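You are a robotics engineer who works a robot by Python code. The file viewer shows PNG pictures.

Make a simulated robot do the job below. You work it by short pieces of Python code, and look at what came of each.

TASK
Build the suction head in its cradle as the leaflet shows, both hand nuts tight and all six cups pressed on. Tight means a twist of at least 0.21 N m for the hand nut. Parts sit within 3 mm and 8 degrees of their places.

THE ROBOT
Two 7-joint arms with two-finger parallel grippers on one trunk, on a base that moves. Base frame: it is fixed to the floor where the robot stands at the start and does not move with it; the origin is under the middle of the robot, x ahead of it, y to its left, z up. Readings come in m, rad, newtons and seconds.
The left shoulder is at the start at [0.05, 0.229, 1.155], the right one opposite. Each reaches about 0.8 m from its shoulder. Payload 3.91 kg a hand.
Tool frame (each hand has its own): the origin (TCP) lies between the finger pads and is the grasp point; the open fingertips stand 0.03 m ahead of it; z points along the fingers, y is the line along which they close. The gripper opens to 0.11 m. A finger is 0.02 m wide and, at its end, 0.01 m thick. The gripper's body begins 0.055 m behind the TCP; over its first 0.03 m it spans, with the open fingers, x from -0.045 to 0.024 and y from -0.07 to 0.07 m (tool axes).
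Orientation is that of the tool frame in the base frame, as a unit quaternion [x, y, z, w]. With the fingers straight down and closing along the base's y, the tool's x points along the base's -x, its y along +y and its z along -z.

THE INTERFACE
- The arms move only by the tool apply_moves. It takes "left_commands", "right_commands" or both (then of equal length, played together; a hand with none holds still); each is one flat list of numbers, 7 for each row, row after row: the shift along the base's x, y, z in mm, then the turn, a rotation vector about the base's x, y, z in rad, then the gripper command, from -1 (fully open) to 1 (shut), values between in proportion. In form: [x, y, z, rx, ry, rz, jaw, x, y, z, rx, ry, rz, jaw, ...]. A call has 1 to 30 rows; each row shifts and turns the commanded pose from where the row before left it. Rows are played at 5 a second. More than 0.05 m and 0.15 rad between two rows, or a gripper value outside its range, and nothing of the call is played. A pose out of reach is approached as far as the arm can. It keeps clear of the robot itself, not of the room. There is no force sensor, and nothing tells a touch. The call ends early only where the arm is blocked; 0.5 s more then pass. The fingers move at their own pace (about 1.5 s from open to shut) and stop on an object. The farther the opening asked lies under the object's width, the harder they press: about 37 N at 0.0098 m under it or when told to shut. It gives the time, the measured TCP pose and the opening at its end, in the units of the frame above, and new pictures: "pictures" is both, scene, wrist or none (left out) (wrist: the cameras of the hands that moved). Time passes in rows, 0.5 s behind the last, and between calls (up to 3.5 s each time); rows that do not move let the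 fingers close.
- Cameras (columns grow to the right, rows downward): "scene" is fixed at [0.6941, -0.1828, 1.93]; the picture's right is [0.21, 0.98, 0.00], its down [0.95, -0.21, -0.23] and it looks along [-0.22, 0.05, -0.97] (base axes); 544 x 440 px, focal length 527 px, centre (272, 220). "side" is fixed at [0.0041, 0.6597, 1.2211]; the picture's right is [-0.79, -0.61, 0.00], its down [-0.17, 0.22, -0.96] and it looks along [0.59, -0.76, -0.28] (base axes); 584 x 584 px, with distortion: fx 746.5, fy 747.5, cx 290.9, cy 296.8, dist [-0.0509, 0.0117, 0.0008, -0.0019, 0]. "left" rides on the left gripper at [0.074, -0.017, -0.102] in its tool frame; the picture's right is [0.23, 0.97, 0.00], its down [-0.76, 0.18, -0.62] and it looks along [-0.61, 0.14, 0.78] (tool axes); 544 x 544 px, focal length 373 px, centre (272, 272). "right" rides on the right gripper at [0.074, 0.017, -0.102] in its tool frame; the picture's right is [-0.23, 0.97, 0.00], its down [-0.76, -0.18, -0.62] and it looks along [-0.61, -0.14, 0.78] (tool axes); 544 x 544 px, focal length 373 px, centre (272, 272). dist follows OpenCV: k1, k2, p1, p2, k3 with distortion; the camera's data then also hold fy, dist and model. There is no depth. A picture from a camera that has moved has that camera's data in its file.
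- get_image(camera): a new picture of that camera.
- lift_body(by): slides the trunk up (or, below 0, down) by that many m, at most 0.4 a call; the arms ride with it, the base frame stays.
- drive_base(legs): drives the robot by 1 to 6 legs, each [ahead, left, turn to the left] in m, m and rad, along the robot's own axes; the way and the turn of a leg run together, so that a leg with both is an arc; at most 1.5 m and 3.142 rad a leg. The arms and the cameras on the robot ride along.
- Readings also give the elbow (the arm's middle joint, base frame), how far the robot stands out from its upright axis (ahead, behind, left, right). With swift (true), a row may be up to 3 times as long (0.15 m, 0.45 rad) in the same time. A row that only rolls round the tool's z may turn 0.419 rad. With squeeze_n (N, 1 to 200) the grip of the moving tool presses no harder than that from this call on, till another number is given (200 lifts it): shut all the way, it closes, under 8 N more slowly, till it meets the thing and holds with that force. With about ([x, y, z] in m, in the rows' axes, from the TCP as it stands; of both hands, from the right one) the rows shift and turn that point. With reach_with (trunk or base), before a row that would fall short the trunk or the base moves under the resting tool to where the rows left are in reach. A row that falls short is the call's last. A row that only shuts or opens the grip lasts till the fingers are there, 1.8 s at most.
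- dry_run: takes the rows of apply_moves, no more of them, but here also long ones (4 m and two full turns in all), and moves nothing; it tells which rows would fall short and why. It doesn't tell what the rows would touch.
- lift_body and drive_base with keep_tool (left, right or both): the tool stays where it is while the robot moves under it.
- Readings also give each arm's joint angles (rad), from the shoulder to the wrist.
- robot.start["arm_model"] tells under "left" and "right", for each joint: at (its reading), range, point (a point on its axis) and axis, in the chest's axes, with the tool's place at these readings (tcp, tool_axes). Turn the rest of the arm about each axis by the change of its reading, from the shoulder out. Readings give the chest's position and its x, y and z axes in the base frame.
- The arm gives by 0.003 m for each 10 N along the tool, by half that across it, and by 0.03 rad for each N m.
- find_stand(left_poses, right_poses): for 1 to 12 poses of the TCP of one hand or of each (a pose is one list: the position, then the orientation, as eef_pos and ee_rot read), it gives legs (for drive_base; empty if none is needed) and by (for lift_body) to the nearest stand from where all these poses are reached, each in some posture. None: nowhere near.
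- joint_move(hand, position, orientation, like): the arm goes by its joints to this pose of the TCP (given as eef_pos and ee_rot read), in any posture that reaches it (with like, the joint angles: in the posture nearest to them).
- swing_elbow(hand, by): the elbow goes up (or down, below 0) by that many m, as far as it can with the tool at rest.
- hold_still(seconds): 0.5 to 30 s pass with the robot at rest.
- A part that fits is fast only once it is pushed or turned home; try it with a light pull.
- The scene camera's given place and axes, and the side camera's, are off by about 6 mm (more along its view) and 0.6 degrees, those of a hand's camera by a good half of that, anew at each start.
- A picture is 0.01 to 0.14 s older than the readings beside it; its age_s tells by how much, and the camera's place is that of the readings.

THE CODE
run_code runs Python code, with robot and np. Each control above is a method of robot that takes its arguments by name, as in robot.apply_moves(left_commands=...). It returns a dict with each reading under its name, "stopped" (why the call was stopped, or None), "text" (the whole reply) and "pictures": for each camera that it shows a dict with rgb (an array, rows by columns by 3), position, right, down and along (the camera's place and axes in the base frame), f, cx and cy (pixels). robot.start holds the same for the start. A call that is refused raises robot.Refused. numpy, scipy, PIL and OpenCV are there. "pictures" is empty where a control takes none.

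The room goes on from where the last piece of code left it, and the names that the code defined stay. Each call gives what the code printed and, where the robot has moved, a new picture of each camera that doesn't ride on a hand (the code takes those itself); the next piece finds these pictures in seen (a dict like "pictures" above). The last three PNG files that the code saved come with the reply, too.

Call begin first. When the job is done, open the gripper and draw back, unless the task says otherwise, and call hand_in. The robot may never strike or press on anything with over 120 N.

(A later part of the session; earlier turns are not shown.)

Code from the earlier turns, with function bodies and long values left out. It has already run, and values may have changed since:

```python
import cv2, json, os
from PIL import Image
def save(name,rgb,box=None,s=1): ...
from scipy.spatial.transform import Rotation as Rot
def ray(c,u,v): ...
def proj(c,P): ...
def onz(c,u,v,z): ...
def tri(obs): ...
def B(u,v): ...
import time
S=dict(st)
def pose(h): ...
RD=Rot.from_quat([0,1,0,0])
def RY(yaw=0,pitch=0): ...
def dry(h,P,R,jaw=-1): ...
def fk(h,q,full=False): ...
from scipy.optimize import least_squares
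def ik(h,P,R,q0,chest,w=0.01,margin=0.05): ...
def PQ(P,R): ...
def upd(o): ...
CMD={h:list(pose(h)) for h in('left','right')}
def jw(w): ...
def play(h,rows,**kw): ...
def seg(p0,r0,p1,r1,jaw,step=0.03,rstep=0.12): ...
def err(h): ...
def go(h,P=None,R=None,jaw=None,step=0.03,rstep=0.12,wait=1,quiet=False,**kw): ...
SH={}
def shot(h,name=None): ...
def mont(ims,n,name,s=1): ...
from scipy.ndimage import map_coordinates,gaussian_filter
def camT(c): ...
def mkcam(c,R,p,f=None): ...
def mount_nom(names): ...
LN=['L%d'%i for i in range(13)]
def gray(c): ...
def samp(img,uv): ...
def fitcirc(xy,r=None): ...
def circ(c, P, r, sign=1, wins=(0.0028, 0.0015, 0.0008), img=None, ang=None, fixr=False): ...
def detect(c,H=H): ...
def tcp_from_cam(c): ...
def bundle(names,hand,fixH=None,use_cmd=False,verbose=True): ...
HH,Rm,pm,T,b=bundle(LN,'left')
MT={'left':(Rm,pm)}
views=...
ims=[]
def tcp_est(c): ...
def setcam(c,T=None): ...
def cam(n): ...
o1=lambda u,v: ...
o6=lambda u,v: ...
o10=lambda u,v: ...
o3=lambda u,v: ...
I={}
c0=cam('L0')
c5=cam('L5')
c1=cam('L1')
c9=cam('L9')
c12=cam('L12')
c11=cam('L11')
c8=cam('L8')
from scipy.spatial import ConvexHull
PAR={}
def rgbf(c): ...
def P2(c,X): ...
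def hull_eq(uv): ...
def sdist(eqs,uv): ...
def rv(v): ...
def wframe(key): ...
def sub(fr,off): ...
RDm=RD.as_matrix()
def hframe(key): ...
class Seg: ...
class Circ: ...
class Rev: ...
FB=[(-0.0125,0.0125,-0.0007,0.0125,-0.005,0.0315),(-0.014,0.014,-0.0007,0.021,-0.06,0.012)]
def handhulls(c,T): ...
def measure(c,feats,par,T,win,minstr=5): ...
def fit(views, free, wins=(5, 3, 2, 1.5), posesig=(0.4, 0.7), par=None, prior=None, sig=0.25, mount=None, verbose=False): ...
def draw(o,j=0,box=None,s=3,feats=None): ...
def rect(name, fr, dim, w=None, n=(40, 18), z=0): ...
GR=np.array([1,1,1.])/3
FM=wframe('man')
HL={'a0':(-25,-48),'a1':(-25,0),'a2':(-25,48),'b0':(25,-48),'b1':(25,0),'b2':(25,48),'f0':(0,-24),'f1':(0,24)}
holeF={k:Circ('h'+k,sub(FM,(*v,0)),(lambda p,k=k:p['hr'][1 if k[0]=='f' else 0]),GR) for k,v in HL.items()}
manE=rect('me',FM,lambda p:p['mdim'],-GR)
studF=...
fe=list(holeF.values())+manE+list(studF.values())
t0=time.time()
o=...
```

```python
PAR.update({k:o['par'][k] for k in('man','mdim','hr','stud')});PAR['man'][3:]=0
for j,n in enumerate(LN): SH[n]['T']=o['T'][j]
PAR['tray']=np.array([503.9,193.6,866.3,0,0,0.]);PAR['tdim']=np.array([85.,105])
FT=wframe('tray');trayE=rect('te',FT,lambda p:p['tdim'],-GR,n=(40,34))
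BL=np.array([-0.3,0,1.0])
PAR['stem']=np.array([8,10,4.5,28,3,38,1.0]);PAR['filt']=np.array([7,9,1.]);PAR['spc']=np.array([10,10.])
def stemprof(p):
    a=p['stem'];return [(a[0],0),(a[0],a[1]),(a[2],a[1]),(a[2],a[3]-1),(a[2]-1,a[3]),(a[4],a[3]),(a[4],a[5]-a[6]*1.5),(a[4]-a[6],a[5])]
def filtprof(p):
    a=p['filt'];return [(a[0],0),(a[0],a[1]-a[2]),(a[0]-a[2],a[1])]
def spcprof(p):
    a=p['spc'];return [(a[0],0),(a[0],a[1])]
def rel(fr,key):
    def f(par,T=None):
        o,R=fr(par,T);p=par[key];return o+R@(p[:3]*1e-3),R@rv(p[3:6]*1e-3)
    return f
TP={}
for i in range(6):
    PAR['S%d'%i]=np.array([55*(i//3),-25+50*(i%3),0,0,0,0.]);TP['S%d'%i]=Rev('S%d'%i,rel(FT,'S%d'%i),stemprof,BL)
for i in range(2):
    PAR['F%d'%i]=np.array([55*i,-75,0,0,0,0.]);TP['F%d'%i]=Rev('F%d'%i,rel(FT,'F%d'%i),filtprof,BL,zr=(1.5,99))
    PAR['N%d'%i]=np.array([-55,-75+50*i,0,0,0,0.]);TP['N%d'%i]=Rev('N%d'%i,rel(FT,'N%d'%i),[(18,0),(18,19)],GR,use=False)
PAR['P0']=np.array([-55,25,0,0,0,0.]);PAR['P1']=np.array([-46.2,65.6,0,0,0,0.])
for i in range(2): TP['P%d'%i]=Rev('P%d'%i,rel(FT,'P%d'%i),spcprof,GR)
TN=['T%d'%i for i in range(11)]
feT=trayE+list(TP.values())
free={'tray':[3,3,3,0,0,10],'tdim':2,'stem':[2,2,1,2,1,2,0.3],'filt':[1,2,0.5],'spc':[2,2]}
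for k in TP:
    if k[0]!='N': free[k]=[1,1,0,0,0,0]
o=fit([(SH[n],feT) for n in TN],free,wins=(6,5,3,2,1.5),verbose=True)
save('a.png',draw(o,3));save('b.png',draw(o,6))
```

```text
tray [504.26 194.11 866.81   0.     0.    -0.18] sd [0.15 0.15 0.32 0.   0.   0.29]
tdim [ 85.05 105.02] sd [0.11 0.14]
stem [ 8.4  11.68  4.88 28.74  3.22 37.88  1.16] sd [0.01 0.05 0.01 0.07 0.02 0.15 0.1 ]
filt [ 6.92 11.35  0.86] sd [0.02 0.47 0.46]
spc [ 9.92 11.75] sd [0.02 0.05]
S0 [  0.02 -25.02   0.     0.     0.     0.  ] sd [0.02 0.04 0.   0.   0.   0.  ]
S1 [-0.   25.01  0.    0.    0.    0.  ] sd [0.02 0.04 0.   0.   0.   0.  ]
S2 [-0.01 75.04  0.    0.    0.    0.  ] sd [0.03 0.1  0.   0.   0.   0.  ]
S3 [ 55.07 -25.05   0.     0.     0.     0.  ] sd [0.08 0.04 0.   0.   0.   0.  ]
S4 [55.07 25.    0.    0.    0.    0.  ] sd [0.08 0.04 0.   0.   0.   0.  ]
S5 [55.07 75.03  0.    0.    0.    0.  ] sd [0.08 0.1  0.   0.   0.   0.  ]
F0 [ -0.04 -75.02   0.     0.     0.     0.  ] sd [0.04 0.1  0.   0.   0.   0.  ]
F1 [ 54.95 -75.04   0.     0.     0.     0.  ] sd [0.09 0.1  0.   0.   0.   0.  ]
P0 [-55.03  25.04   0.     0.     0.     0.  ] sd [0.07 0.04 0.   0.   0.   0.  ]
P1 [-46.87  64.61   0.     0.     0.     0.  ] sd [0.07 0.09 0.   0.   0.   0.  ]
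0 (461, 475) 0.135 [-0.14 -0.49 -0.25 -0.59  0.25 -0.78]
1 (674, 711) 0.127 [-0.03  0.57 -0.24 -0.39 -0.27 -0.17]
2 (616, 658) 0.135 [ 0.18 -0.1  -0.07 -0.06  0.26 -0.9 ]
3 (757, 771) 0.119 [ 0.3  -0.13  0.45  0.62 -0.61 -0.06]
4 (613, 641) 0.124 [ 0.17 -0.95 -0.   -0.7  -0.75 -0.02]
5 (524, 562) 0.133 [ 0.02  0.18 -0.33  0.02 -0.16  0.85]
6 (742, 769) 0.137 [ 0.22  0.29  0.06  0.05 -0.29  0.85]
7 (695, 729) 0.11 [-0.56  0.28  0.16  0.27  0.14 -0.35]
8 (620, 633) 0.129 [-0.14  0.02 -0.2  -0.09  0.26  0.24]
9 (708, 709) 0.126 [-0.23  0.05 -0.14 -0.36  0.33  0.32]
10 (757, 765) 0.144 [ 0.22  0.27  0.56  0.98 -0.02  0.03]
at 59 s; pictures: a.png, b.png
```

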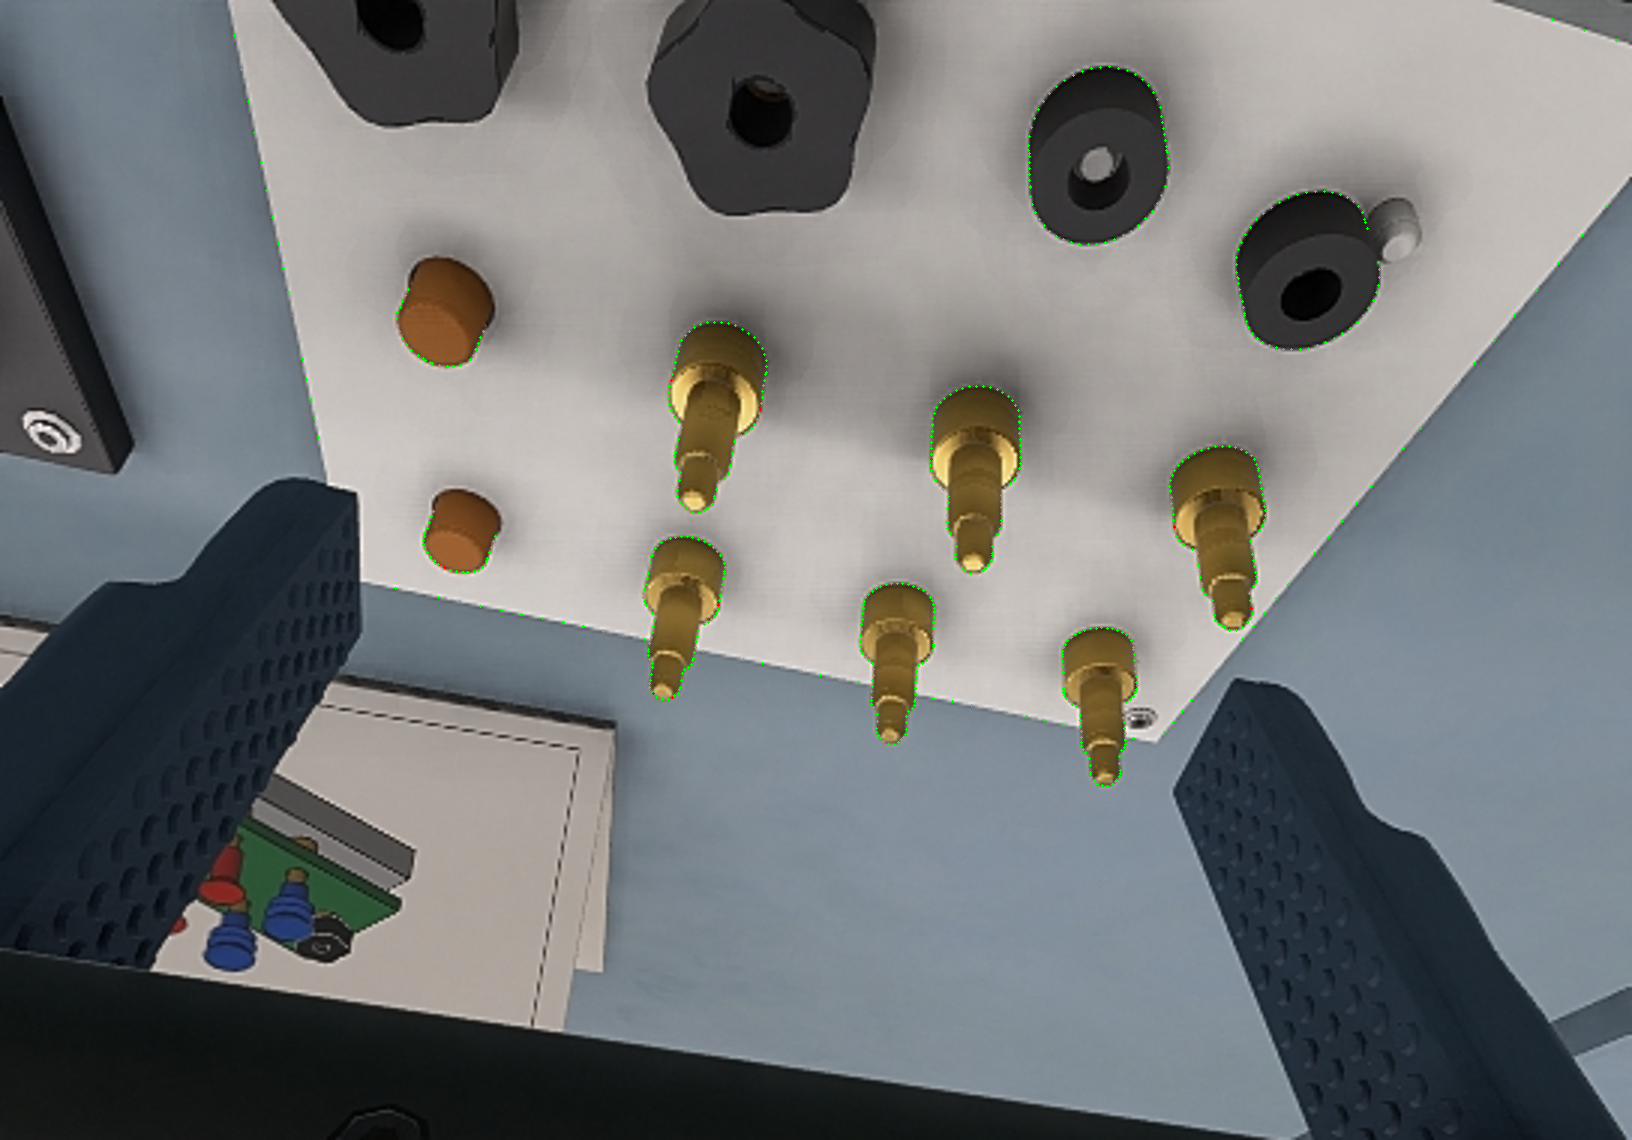

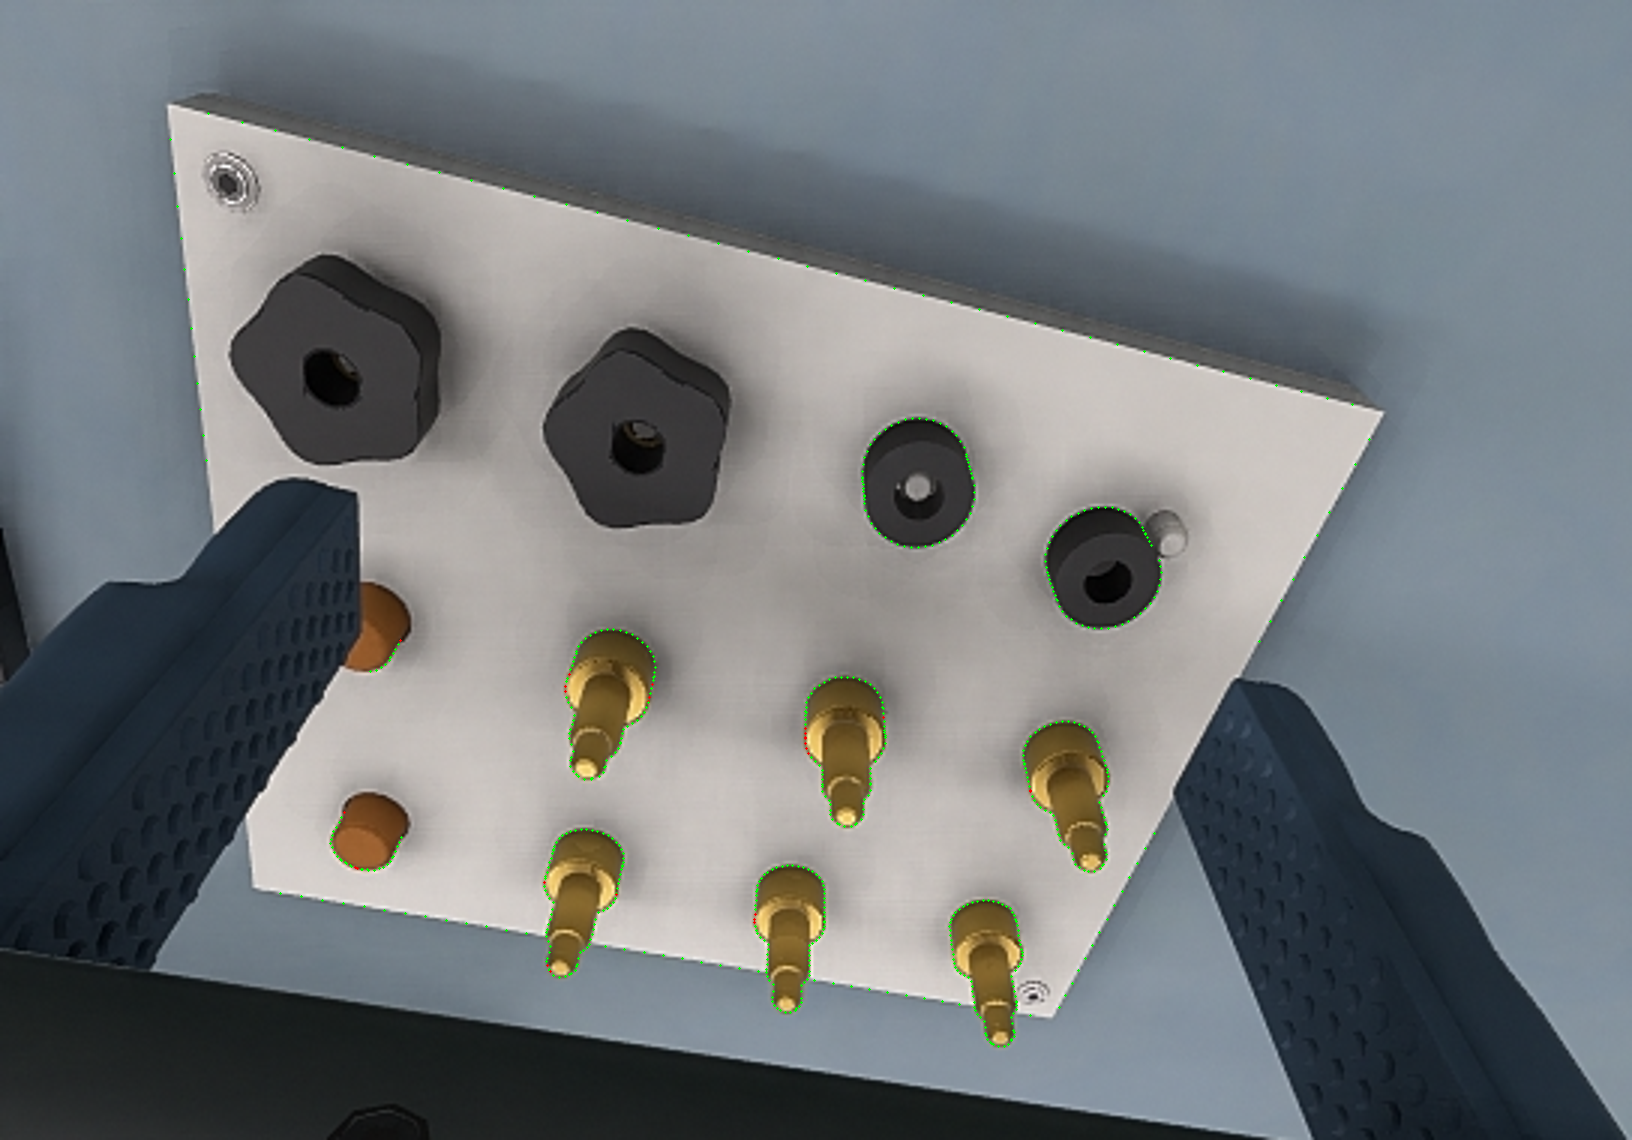

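```python
PAR.update({k:o['par'][k] for k in free})
for j,n in enumerate(TN): SH[n]['T']=o['T'][j]
feM=list(holeF.values())+manE+list(studF.values())
o=fit([(SH[n],feM) for n in LN]+[(SH[n],feT+(feM if n in('T0','T10') else [])) for n in TN],{'man':[3,3,3,0,0,3],'tray':[3,3,3,0,0,3],'mnt':[1,1,3,3,3,3]},wins=(2,1.5),verbose=False)
for k in('man','tray','mnt'): print(k,o['par'][k],o['sd'][k])
PAR['man']=o['par']['man'];PAR['tray']=o['par']['tray']
def take_mount(o,h):
    Rm,pm=MT[h];m=o['par']['mnt'];MT[h]=(Rm*Rot.from_rotvec(m[3:]*1e-3),pm+m[:3]*1e-3);print('mount',MT[h][1]*1000)
take_mount(o,'left')
for j,n in enumerate(LN+TN): SH[n]['T']=o['T'][j]
def toolcam(c):
    Rm,pm=MT[c['hand']];return mkcam(c,Rm,pm)
def ony(c,u,v,y):
    o_,d=ray(c,u,v);return o_+d*(y-o_[1])/d[1]
tc=toolcam(SH['T6'])
for u,v,y in[(357/3-.33,492/3-.33,-.055),(360/3-.33,636/3-.33,-.055),(1237/3-.33,679/3-.33,.055),(1174/3-.33,793/3-.33,.055)]: print(ony(tc,u,v,y)*1000)
go('left',[0.504,0.119,0.98],RY(0),wait=2)
ims=[]
for w in(0.06,0.03,0.014,0.0):
    go('left',jaw=jw(w),wait=6)
    c=shot('left','W%d'%int(w*1000));ims.append(c['rgb'][100:380,120:420])
mont(ims,2,'a.png',2.5)
```

```text
man [514.484  -95.7549 882.3089   0.       0.      -0.1199] [0.1337 0.1226 0.5191 0.     0.     0.5935]
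tray [504.3933 194.2731 866.5427   0.       0.      -0.3894] [0.1522 0.1247 0.5186 0.     0.     0.5776]
mnt [-0.081   0.0618  0.3106 -0.46   -0.3295  0.0611] [0.1263 0.1362 0.5159 0.2465 0.4185 0.4647]
mount [ 73.2993 -14.7548 -97.2686]
[ 10.9698 -55.      26.9672]
[ -8.2543 -55.      26.7106]
[11.1734 55.     26.3928]
[-7.9789 55.     26.5933]
left at [0.504 0.119 0.98 ] err mm [-1.3 -1.2  0.6] mrad [-4.  2.  0.] w 0.11
left at [0.504 0.119 0.98 ] err mm [-1.3 -1.2  0.6] mrad [-4.  2.  0.] w 0.0604
left at [0.504 0.119 0.98 ] err mm [-1.3 -1.2  0.6] mrad [-4.  2.  0.] w 0.0304
left at [0.504 0.119 0.98 ] err mm [-1.3 -1.2  0.6] mrad [-4.  2.  0.] w 0.0144
left at [0.504 0.119 0.98 ] err mm [-1.3 -1.2  0.6] mrad [-4.  2.  0.] w 0.0
at 70 s; pictures: scene, side, a.png
```

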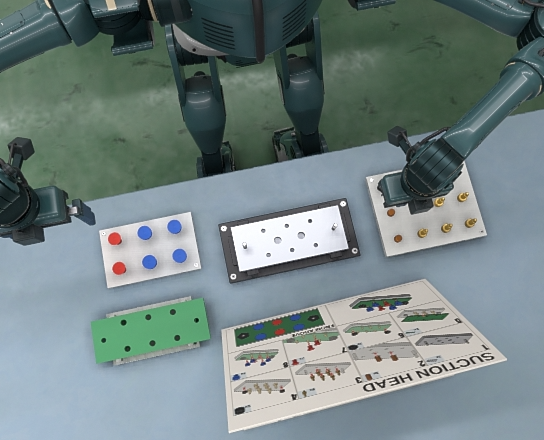

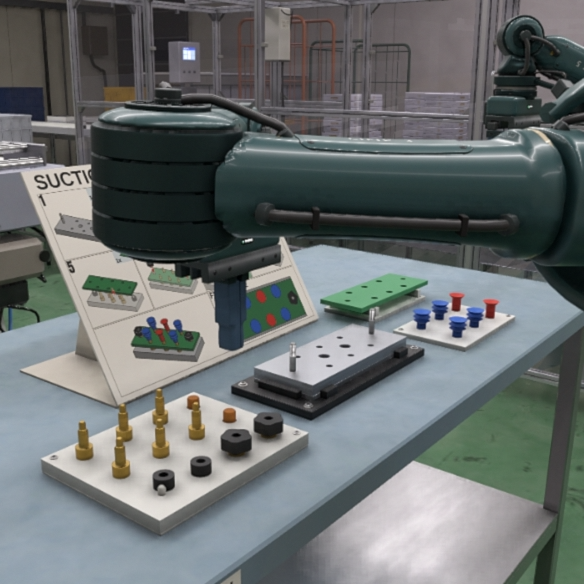

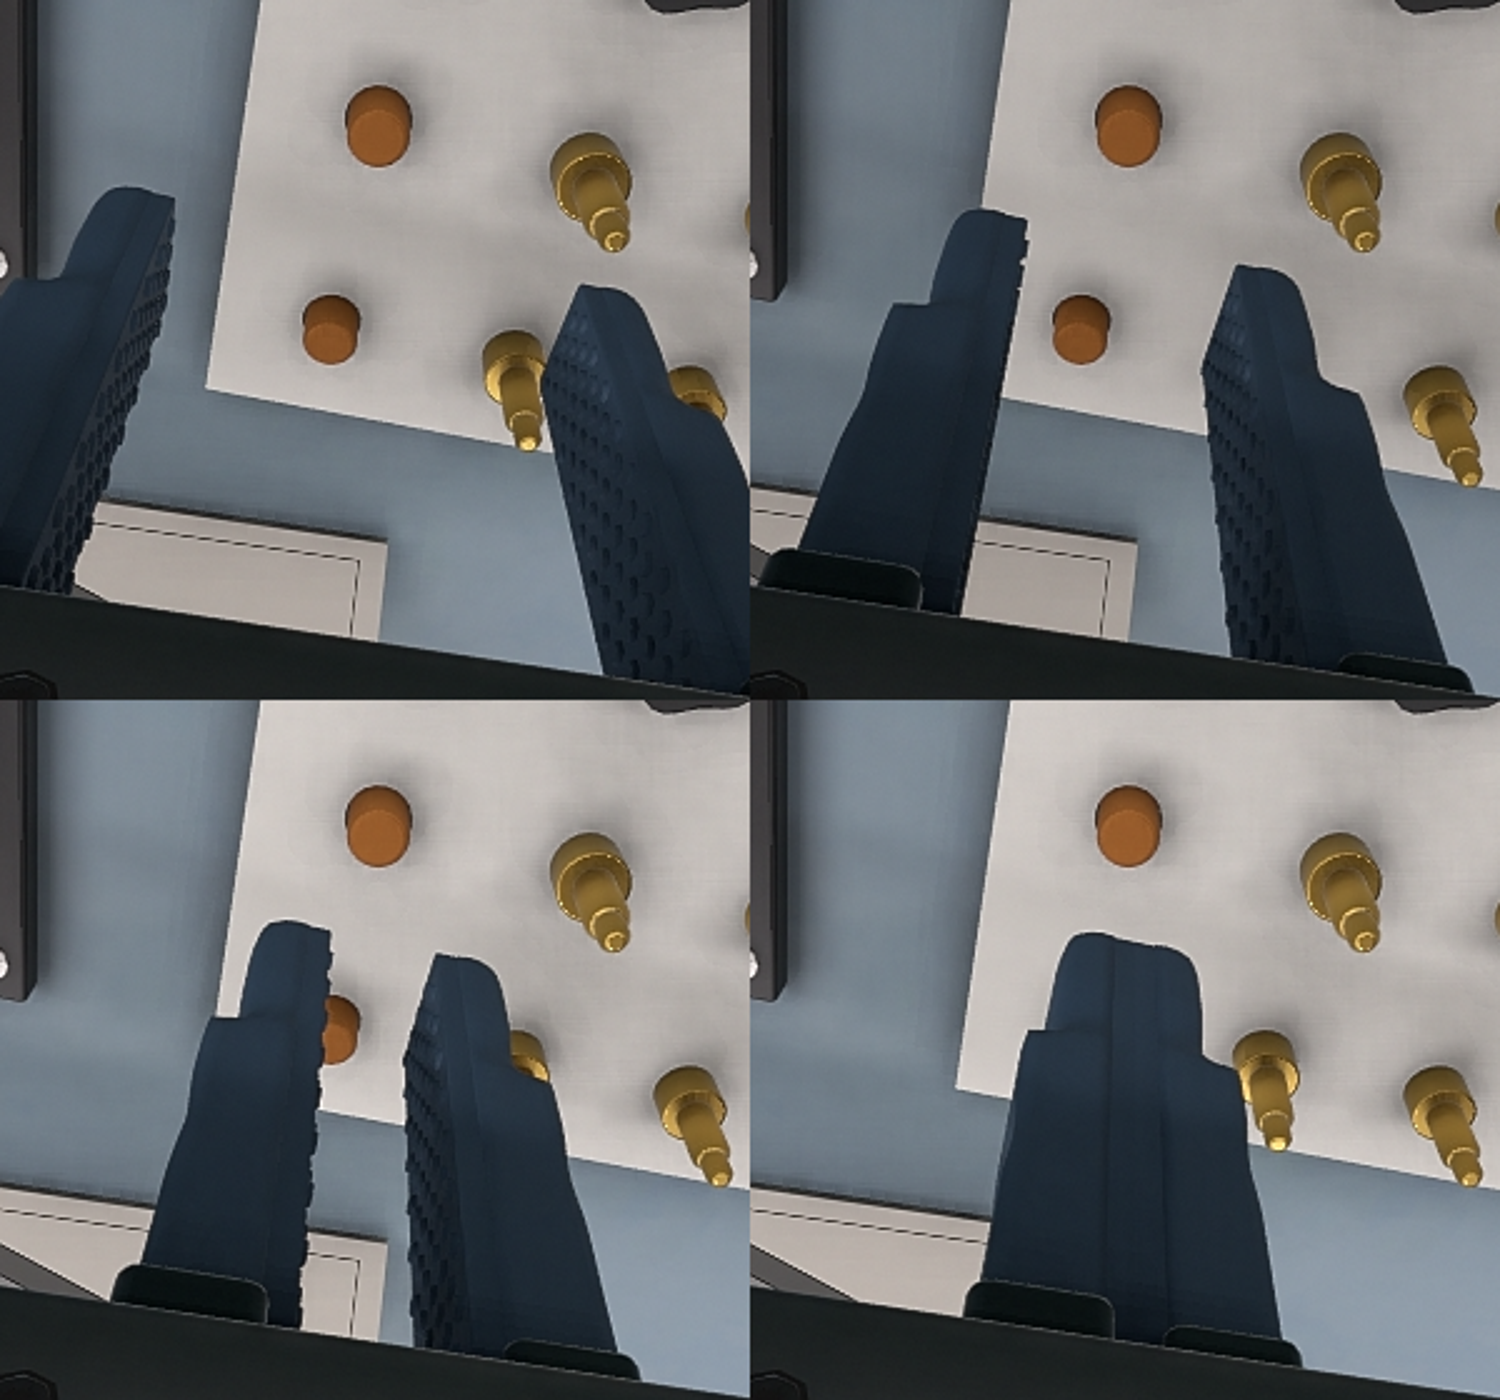

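```python
Wp=lambda u,v:(120+(u+.5)/2.5-.5,100+(v+.5)/2.5-.5)
ob=[(0.11,-1,(357/3-.33,492/3-.33)),(0.11,1,(1237/3-.33,679/3-.33)),(0.0604,-1,Wp(174,198)),(0.0604,1,Wp(582,285)),(0.0304,-1,Wp(277,219)),(0.0304,1,Wp(488,265)),(0.0144,-1,Wp(330,232)),(0.0144,1,Wp(437,255))]
s=least_squares(lambda p:np.concatenate([proj(tc,np.array([p[0],p[1]+sg*(w*500+p[3]),p[2]])*1e-3)-uv for w,sg,uv in ob]),[10,0,28,0.5]);print(s.x,s.fun.round(2))
def locate(h,fe,free={},wins=(4,2,1.5),name=None,**kw):
    c=shot(h,name);o=fit([(c,fe)],free,wins=wins,**kw);c['T']=o['T'][0];o['c']=c
    return o
def terr(T,P,R): return (T[0]-np.array(P))*1000,(T[1]*R.inv()).as_rotvec()*1000
go('left',[0.5044,0.1193,0.93],RY(0),jaw=jw(0.030),wait=3)
o=locate('left',feT);print(o['n'],o['dT'],o['Tsd'],terr(o['T'][0],*CMD['left']))
# test of small steps
T0=o['T'][0]
for d in([0.5,0,0],[0.5,0,0],[0.5,0,0],[0,0.5,0],[0,0.5,0],[0,-0.5,0],[-0.5,0,0],[0,0,-1],[0,0,-5],[0,0,-5]):
    go('left',CMD['left'][0]+np.array(d)*1e-3,wait=2,quiet=True)
    o=locate('left',feT);print(d,'moved',*[x.round(2) for x in terr(o['T'][0],*T0)],'vs cmd',*[x.round(2) for x in terr(o['T'][0],*CMD['left'])],o['n'],S['chest position'][2]);T0=o['T'][0]
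save('a.png',draw(o))
```

```text
[ 9.9086  0.3238 28.8038  0.9977] [-0.22  0.32 -0.15  0.09  0.02  0.1  -0.07 -0.18 -0.06  0.4   0.16 -0.09  0.16 -0.27  0.17 -0.4 ]
left at [0.5044 0.1193 0.93  ] err mm [-2.2 -1.1  0.5] mrad [-4.  2. -2.] w 0.03
[(391, 408)] [array([-0.0273, -0.2285, -0.4987,  0.1973, -0.1977, -0.4607])] [array([0.0486, 0.0352, 0.062 , 0.4216, 0.475 , 0.2758])] (array([-2.4851, -1.9307,  0.1445]), array([-3.5794,  1.6292, -1.3074]))
[0.5, 0, 0] moved [ 1.01 -0.1   0.18] [-0.27 -0.32  0.49] vs cmd [-1.98 -2.03  0.32] [-3.85  1.31 -0.82] [(390, 414)] 1.1509
[0.5, 0, 0] moved [0.49 0.27 0.07] [-0.44 -0.2  -0.8 ] vs cmd [-1.99 -1.75  0.39] [-4.29  1.11 -1.62] [(390, 412)] 1.1509
[0.5, 0, 0] moved [ 1.01 -0.14 -0.11] [ 0.39 -0.09  0.49] vs cmd [-1.48 -1.89  0.29] [-3.9   1.02 -1.13] [(388, 410)] 1.1509
[0, 0.5, 0] moved [-0.79  1.   -0.06] [ 0.35  0.42 -0.79] vs cmd [-2.28 -1.39  0.23] [-3.55  1.45 -1.92] [(394, 412)] 1.1509
[0, 0.5, 0] moved [ 0.06  0.12 -0.02] [0.05 0.07 0.81] vs cmd [-2.22 -1.77  0.21] [-3.5   1.52 -1.11] [(390, 408)] 1.1509
[0, -0.5, 0] moved [ 1.05 -0.11  0.04] [-0.13 -0.46  0.05] vs cmd [-1.17 -1.38  0.24] [-3.63  1.06 -1.06] [(389, 411)] 1.1509
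[-0.5, 0, 0] moved [-1.05  0.11  0.01] [-0.02  0.32 -0.57] vs cmd [-1.72 -1.27  0.25] [-3.64  1.37 -1.63] [(396, 413)] 1.1509
[0, 0, -1] moved [ 0.06  0.17 -1.29] [-0.52  0.1   0.55] vs cmd [-1.66 -1.09 -0.04] [-4.17  1.48 -1.09] [(381, 403)] 1.1509
[0, 0, -5] moved [ 0.09 -0.19 -5.08] [ 0.76 -0.25 -0.  ] vs cmd [-1.58 -1.28 -0.12] [-3.41  1.22 -1.09] [(375, 392)] 1.1509
[0, 0, -5] moved [ 0.31  1.   -4.03] [-0.3  -0.73  0.06] vs cmd [-1.27 -0.28  0.85] [-3.71  0.5  -1.03] [(357, 380)] 1.1509
at 78 s; pictures: scene, side, a.png
```

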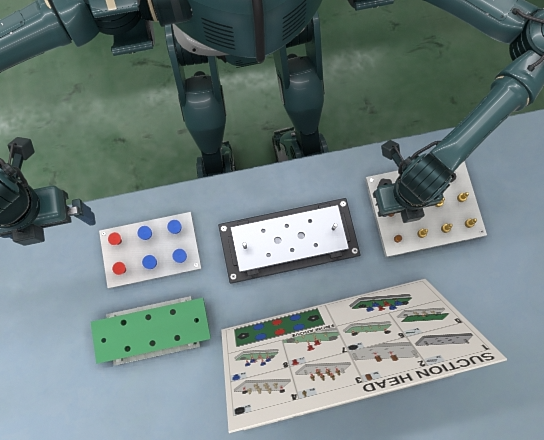

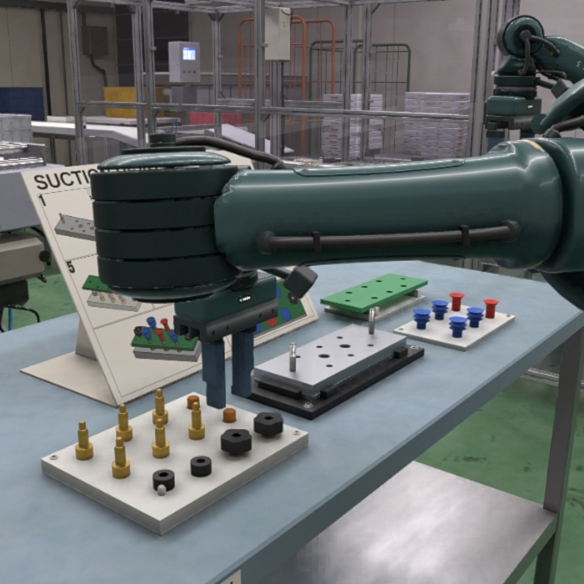

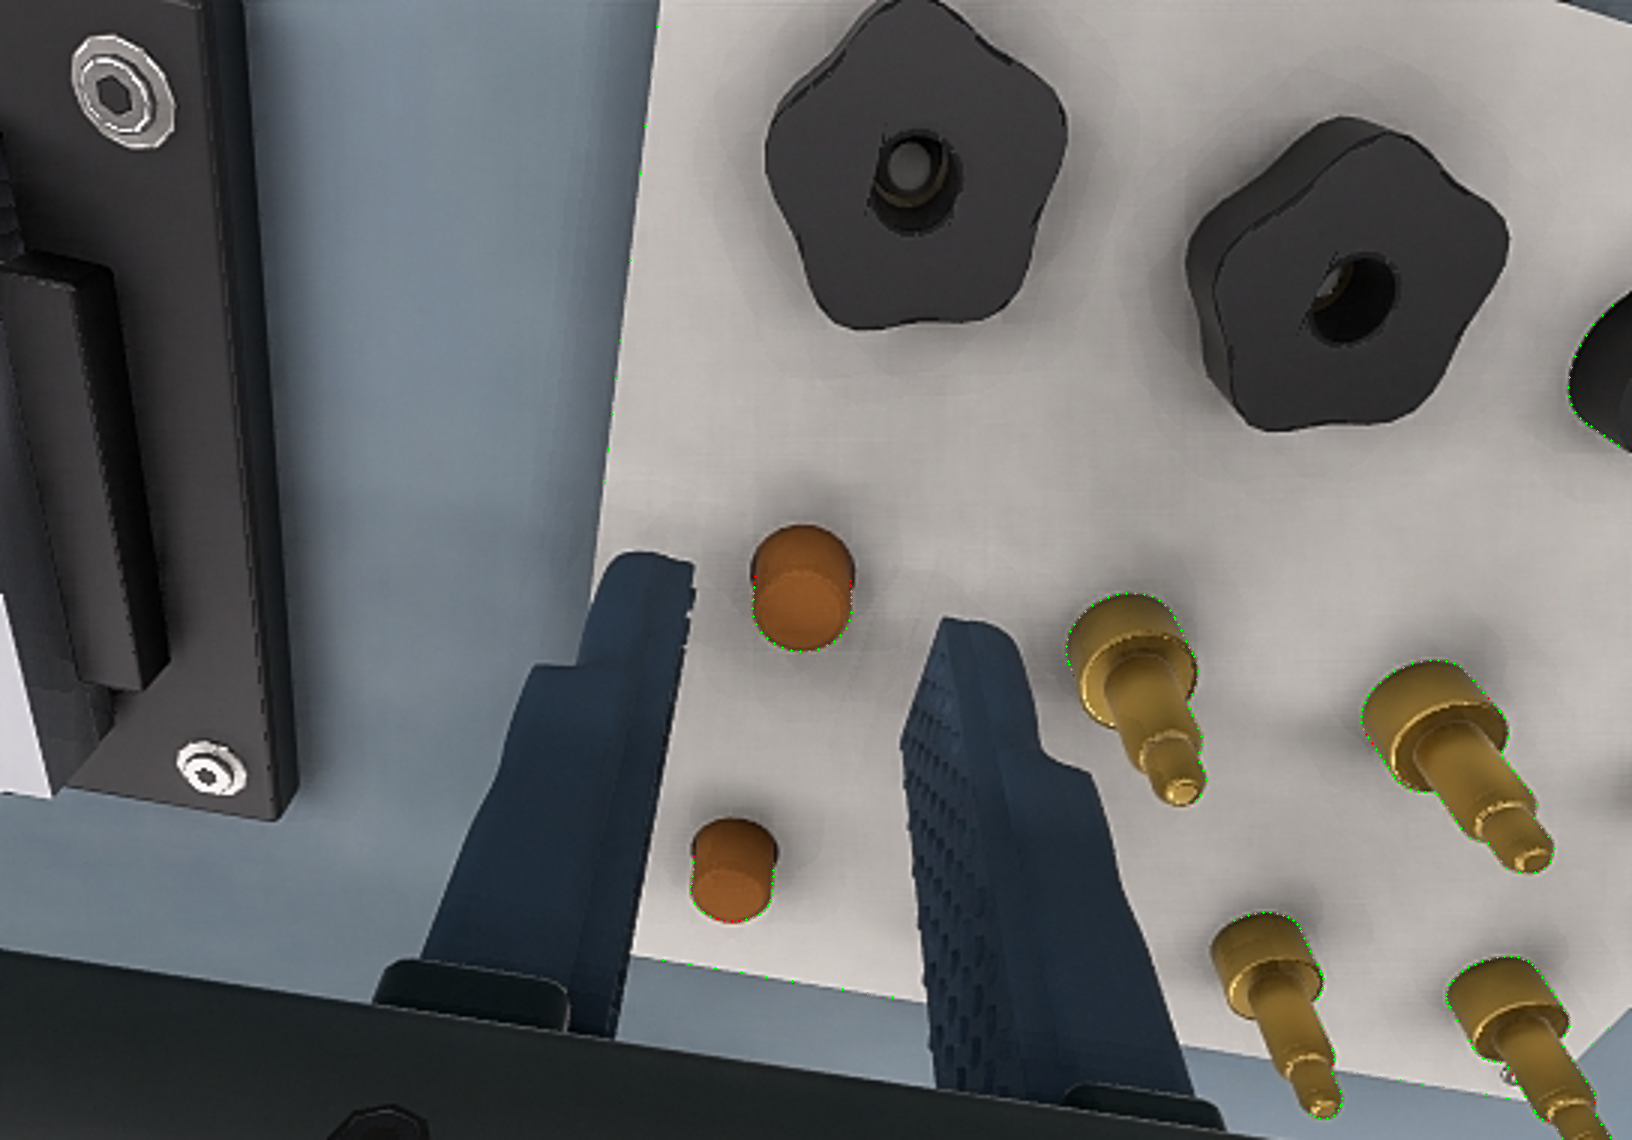

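```python
def rep(tag):
    o=locate('left',feT,wins=(3,1.5));e=terr(o['T'][0],*CMD['left']);print(tag,'vs cmd',e[0].round(2),e[1].round(1),'meas',err('left')[0].round(1),'t',S['t'],'chest',S['chest position'],np.round(S['left_joint angles'],3))
for i in range(3): rep('pic')
for i in range(4):
    go('left',wait=2,quiet=True);rep('idle')
for i in range(2):
    upd(robot.hold_still(seconds=1.5));rep('hold')
for i in range(6):
    go('left',CMD['left'][0]+np.array([0,0,0.001*(-1)**i]),wait=6,quiet=True);rep('z1 long')
for i in range(6):
    go('left',CMD['left'][0]+np.array([0.0002,0,0]),wait=1,quiet=True);rep('x.2')
```

```text
pic vs cmd [-1.27 -0.28  0.85] [-3.7  0.5 -1. ] meas [-0.6 -0.7  0. ] t 78.4 chest [0.0609, -0.0894, 1.1509] [ 1.522  0.866 -1.639  1.864 -1.628  1.475 -2.138]
pic vs cmd [-1.27 -0.28  0.85] [-3.7  0.5 -1. ] meas [-0.6 -0.7  0. ] t 78.4 chest [0.0609, -0.0894, 1.1509] [ 1.522  0.866 -1.639  1.864 -1.628  1.475 -2.138]
pic vs cmd [-1.27 -0.28  0.85] [-3.7  0.5 -1. ] meas [-0.6 -0.7  0. ] t 78.4 chest [0.0609, -0.0894, 1.1509] [ 1.522  0.866 -1.639  1.864 -1.628  1.475 -2.138]
idle vs cmd [-1.38 -0.29  0.9 ] [-3.7  0.8 -1.1] meas [-0.7 -0.7  0.1] t 79.1 chest [0.0609, -0.0894, 1.1509] [ 1.522  0.866 -1.639  1.864 -1.628  1.477 -2.138]
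idle vs cmd [-1.39 -0.29  0.91] [-3.8  0.8 -1.1] meas [-0.7 -0.7  0.1] t 79.8 chest [0.0609, -0.0894, 1.1509] [ 1.522  0.866 -1.639  1.864 -1.628  1.477 -2.138]
idle vs cmd [-1.38 -0.29  0.9 ] [-3.7  0.8 -1.1] meas [-0.7 -0.7  0.1] t 80.5 chest [0.0609, -0.0894, 1.1509] [ 1.522  0.866 -1.639  1.864 -1.628  1.477 -2.138]
idle vs cmd [-1.38 -0.29  0.9 ] [-3.7  0.8 -1.1] meas [-0.7 -0.7  0.1] t 81.2 chest [0.0609, -0.0894, 1.1509] [ 1.522  0.866 -1.639  1.864 -1.628  1.477 -2.138]
hold vs cmd [-1.37 -0.29  0.9 ] [-3.7  0.8 -1. ] meas [-0.6 -0.7  0.1] t 82.7 chest [0.0609, -0.0894, 1.1509] [ 1.522  0.866 -1.639  1.864 -1.628  1.477 -2.138]
hold vs cmd [-1.38 -0.29  0.9 ] [-3.7  0.8 -1.1] meas [-0.7 -0.7  0.1] t 84.2 chest [0.0609, -0.0894, 1.1509] [ 1.522  0.866 -1.639  1.864 -1.628  1.477 -2.138]
z1 long vs cmd [-1.37 -0.29 -0.1 ] [-3.7  0.8 -1.1] meas [-0.7 -0.7 -0.9] t 85.7 chest [0.0609, -0.0894, 1.1509] [ 1.522  0.866 -1.639  1.864 -1.628  1.477 -2.138]
z1 long vs cmd [-1.41 -0.33 -0.04] [-4.2  1.3 -1.5] meas [-0.9 -0.4  0.3] t 87.2 chest [0.0609, -0.0894, 1.1509] [ 1.52   0.866 -1.641  1.864 -1.63   1.475 -2.138]
z1 long vs cmd [-1.35 -0.32 -0.1 ] [-3.6  0.9 -1. ] meas [-0.3 -1.1 -0.8] t 88.7 chest [0.0609, -0.0894, 1.1509] [ 1.522  0.866 -1.639  1.864 -1.628  1.477 -2.138]
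z1 long vs cmd [-1.37 -0.37 -0.08] [-3.8  1.3 -1.5] meas [-0.9 -0.4  0.2] t 90.2 chest [0.0609, -0.0894, 1.1509] [ 1.52   0.866 -1.641  1.864 -1.63   1.475 -2.138]
z1 long vs cmd [-1.28 -0.35 -0.11] [-3.4  1.2 -0.8] meas [-1.  -0.5 -1.2] t 91.7 chest [0.0609, -0.0894, 1.1509] [ 1.522  0.866 -1.639  1.864 -1.628  1.477 -2.138]
z1 long vs cmd [-1.53 -1.35 -0.05] [-3.9  1.4 -1.1] meas [-1.9 -1.2  0.1] t 93.2 chest [0.0609, -0.0894, 1.1509] [ 1.52   0.864 -1.639  1.864 -1.63   1.475 -2.136]
x.2 vs cmd [-1.72 -1.32 -0.04] [-3.9  1.4 -1.1] meas [-2.1 -1.2  0.1] t 93.7 chest [0.0609, -0.0894, 1.1509] [ 1.52   0.864 -1.639  1.864 -1.63   1.475 -2.136]
x.2 vs cmd [-1.93 -1.31 -0.04] [-4.   1.4 -1.1] meas [-2.3 -1.1  0.1] t 94.2 chest [0.0609, -0.0894, 1.1509] [ 1.52   0.864 -1.639  1.864 -1.63   1.475 -2.136]
x.2 vs cmd [-2.12 -1.31 -0.04] [-3.9  1.4 -1. ] meas [-2.5 -1.1  0.1] t 94.7 chest [0.0609, -0.0894, 1.1509] [ 1.52   0.864 -1.639  1.864 -1.63   1.475 -2.136]
x.2 vs cmd [-2.32 -1.31 -0.05] [-3.9  1.4 -1. ] meas [-2.7 -1.1  0.1] t 95.2 chest [0.0609, -0.0894, 1.1509] [ 1.52   0.864 -1.639  1.864 -1.63   1.475 -2.136]
x.2 vs cmd [-2.52 -1.32 -0.05] [-3.9  1.4 -1. ] meas [-2.9 -1.1  0.1] t 95.7 chest [0.0609, -0.0894, 1.1509] [ 1.52   0.864 -1.639  1.864 -1.63   1.475 -2.136]
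x.2 vs cmd [-2.11 -0.96 -0.03] [-3.5  1.1 -1.3] meas [-1.2 -0.3  0.1] t 96.3 chest [0.0609, -0.0894, 1.1509] [ 1.52   0.864 -1.639  1.862 -1.63   1.475 -2.138]
at 96 s; pictures: scene, side
```

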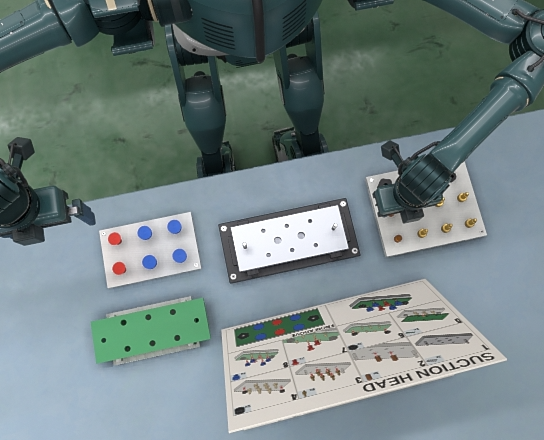

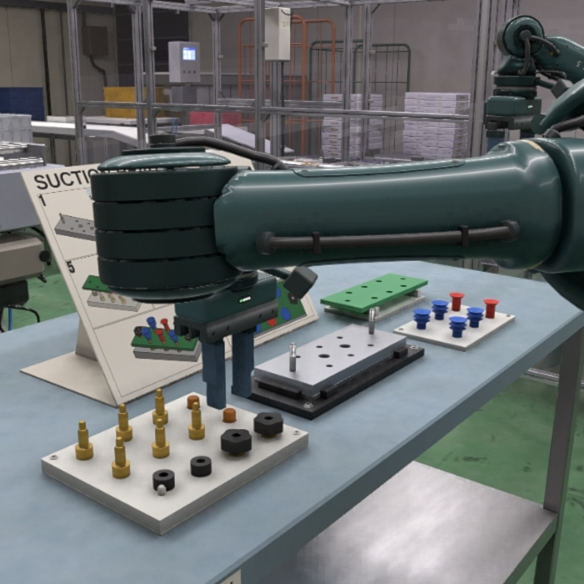

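```python
def depthscan(k,names):
    x,y=HL[k];r=7.7 if k[0]=='f' else 4.6;out=[]
    for n in names:
        c=cam(n);o_,R_=FM(PAR);a=np.linspace(0,2*np.pi,90);g=gray(SH[n]);best=[]
        for d in np.arange(3,22,0.25):
            X=lambda rr:o_+np.stack([x+rr*np.cos(a),y+rr*np.sin(a),a*0-d],1)*1e-3
            top=c['position']+(X(r)-c['position'])*((o_[2]-c['position'][2])/(X(r)[:,2]-c['position'][2]))[:,None]
            ok=np.hypot(top[:,0]-o_[0]-x*1e-3,top[:,1]-o_[1]-y*1e-3)<(r-1.0)*1e-3
            best.append(((samp(g,P2(c,X(r-.3)))-samp(g,P2(c,X(r+.3))))[ok].mean() if ok.sum()>8 else 0,d))
        out.append((n,round(max(best)[0]),max(best)[1]))
    return out
for k in('f0','f1','a1','a0'): print(k,[(n,s,float(d)) for n,s,d in depthscan(k,['L0','L1','L3','L4','L5','L9'])])
BIAS={'left':[np.array([-1.8,-1.0,0.2]),np.array([-3.7,1.0,-1.1])]}
def goT(h,P,R,**kw):
    b=BIAS[h];return go(h,np.array(P)-b[0]*1e-3,Rot.from_rotvec(-b[1]*1e-3)*R,**kw)
def learn(h,T,g=0.5):
    e=terr(T,*CMD[h])
    for i in range(2): BIAS[h][i]=BIAS[h][i]+g*(e[i]-BIAS[h][i])
def org(f,par=None,T=None): return f.fr(PAR if par is None else par,T)[0]
def approach(h,P,R,fe,hs=(20,12,6,0),tol=0.45,nmax=4,**kw):
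    P=np.array(P)
    for i,dz in enumerate(list(hs)+[hs[-1]]*nmax):
        Pd=P+[0,0,dz*1e-3];goT(h,Pd,R,wait=2,quiet=True,step=0.015,**kw)
        o=locate(h,fe);e=terr(o['T'][0],Pd,R);print(' dz',dz,'err',e[0].round(2),e[1].round(1),o['n'][0])
        if i>=len(hs)-1 and np.hypot(*e[0][:2])<tol and abs(e[0][2])<0.8: break
        learn(h,o['T'][0],0.7 if i==0 else 0.45)
    return o
Pf=org(TP['F0'])+[0,0,0.0325]
o=approach('left',Pf,RY(0),feT,hs=(16,10,5,0))
save('a.png',draw(o));save('b.png',robot.get_image(camera='side')['pictures']['side']['rgb'],(150,330,330,460),6)
```

```text
f0 [('L0', 26, 14.25), ('L1', 54, 14.25), ('L3', 26, 14.25), ('L4', 33, 14.0), ('L5', 35, 14.0), ('L9', 11, 14.25)]
f1 [('L0', 17, 14.25), ('L1', 42, 14.25), ('L3', 13, 14.25), ('L4', 17, 14.25), ('L5', 14, 14.0), ('L9', 18, 14.25)]
a1 [('L0', 26, 14.25), ('L1', 55, 14.25), ('L3', 30, 13.75), ('L4', 23, 14.0), ('L5', 7, 13.75), ('L9', 31, 14.0)]
a0 [('L0', 27, 14.25), ('L1', 23, 14.25), ('L3', 48, 14.0), ('L4', 53, 13.75), ('L5', 25, 13.5), ('L9', 17, 14.25)]
 dz 16 err [ 0.13  0.65 -1.14] [-4.3  1.5 -1.1] (325, 348)
 dz 10 err [ 0.17  0.52 -0.47] [ 5.5 -0.1 -0.6] (304, 330)
 dz 5 err [ 0.07 -1.01 -0.21] [ 5.4 -0.5 -0.4] (281, 305)
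 dz 0 err [ 0.03 -1.12  0.79] [ 4.7 -0.1 -0.7] (239, 260)
 dz 0 err [-0.16 -0.02  0.21] [-4.   1.5 -0.4] (235, 259)
at 100 s; pictures: scene, side, a.png, b.png
```

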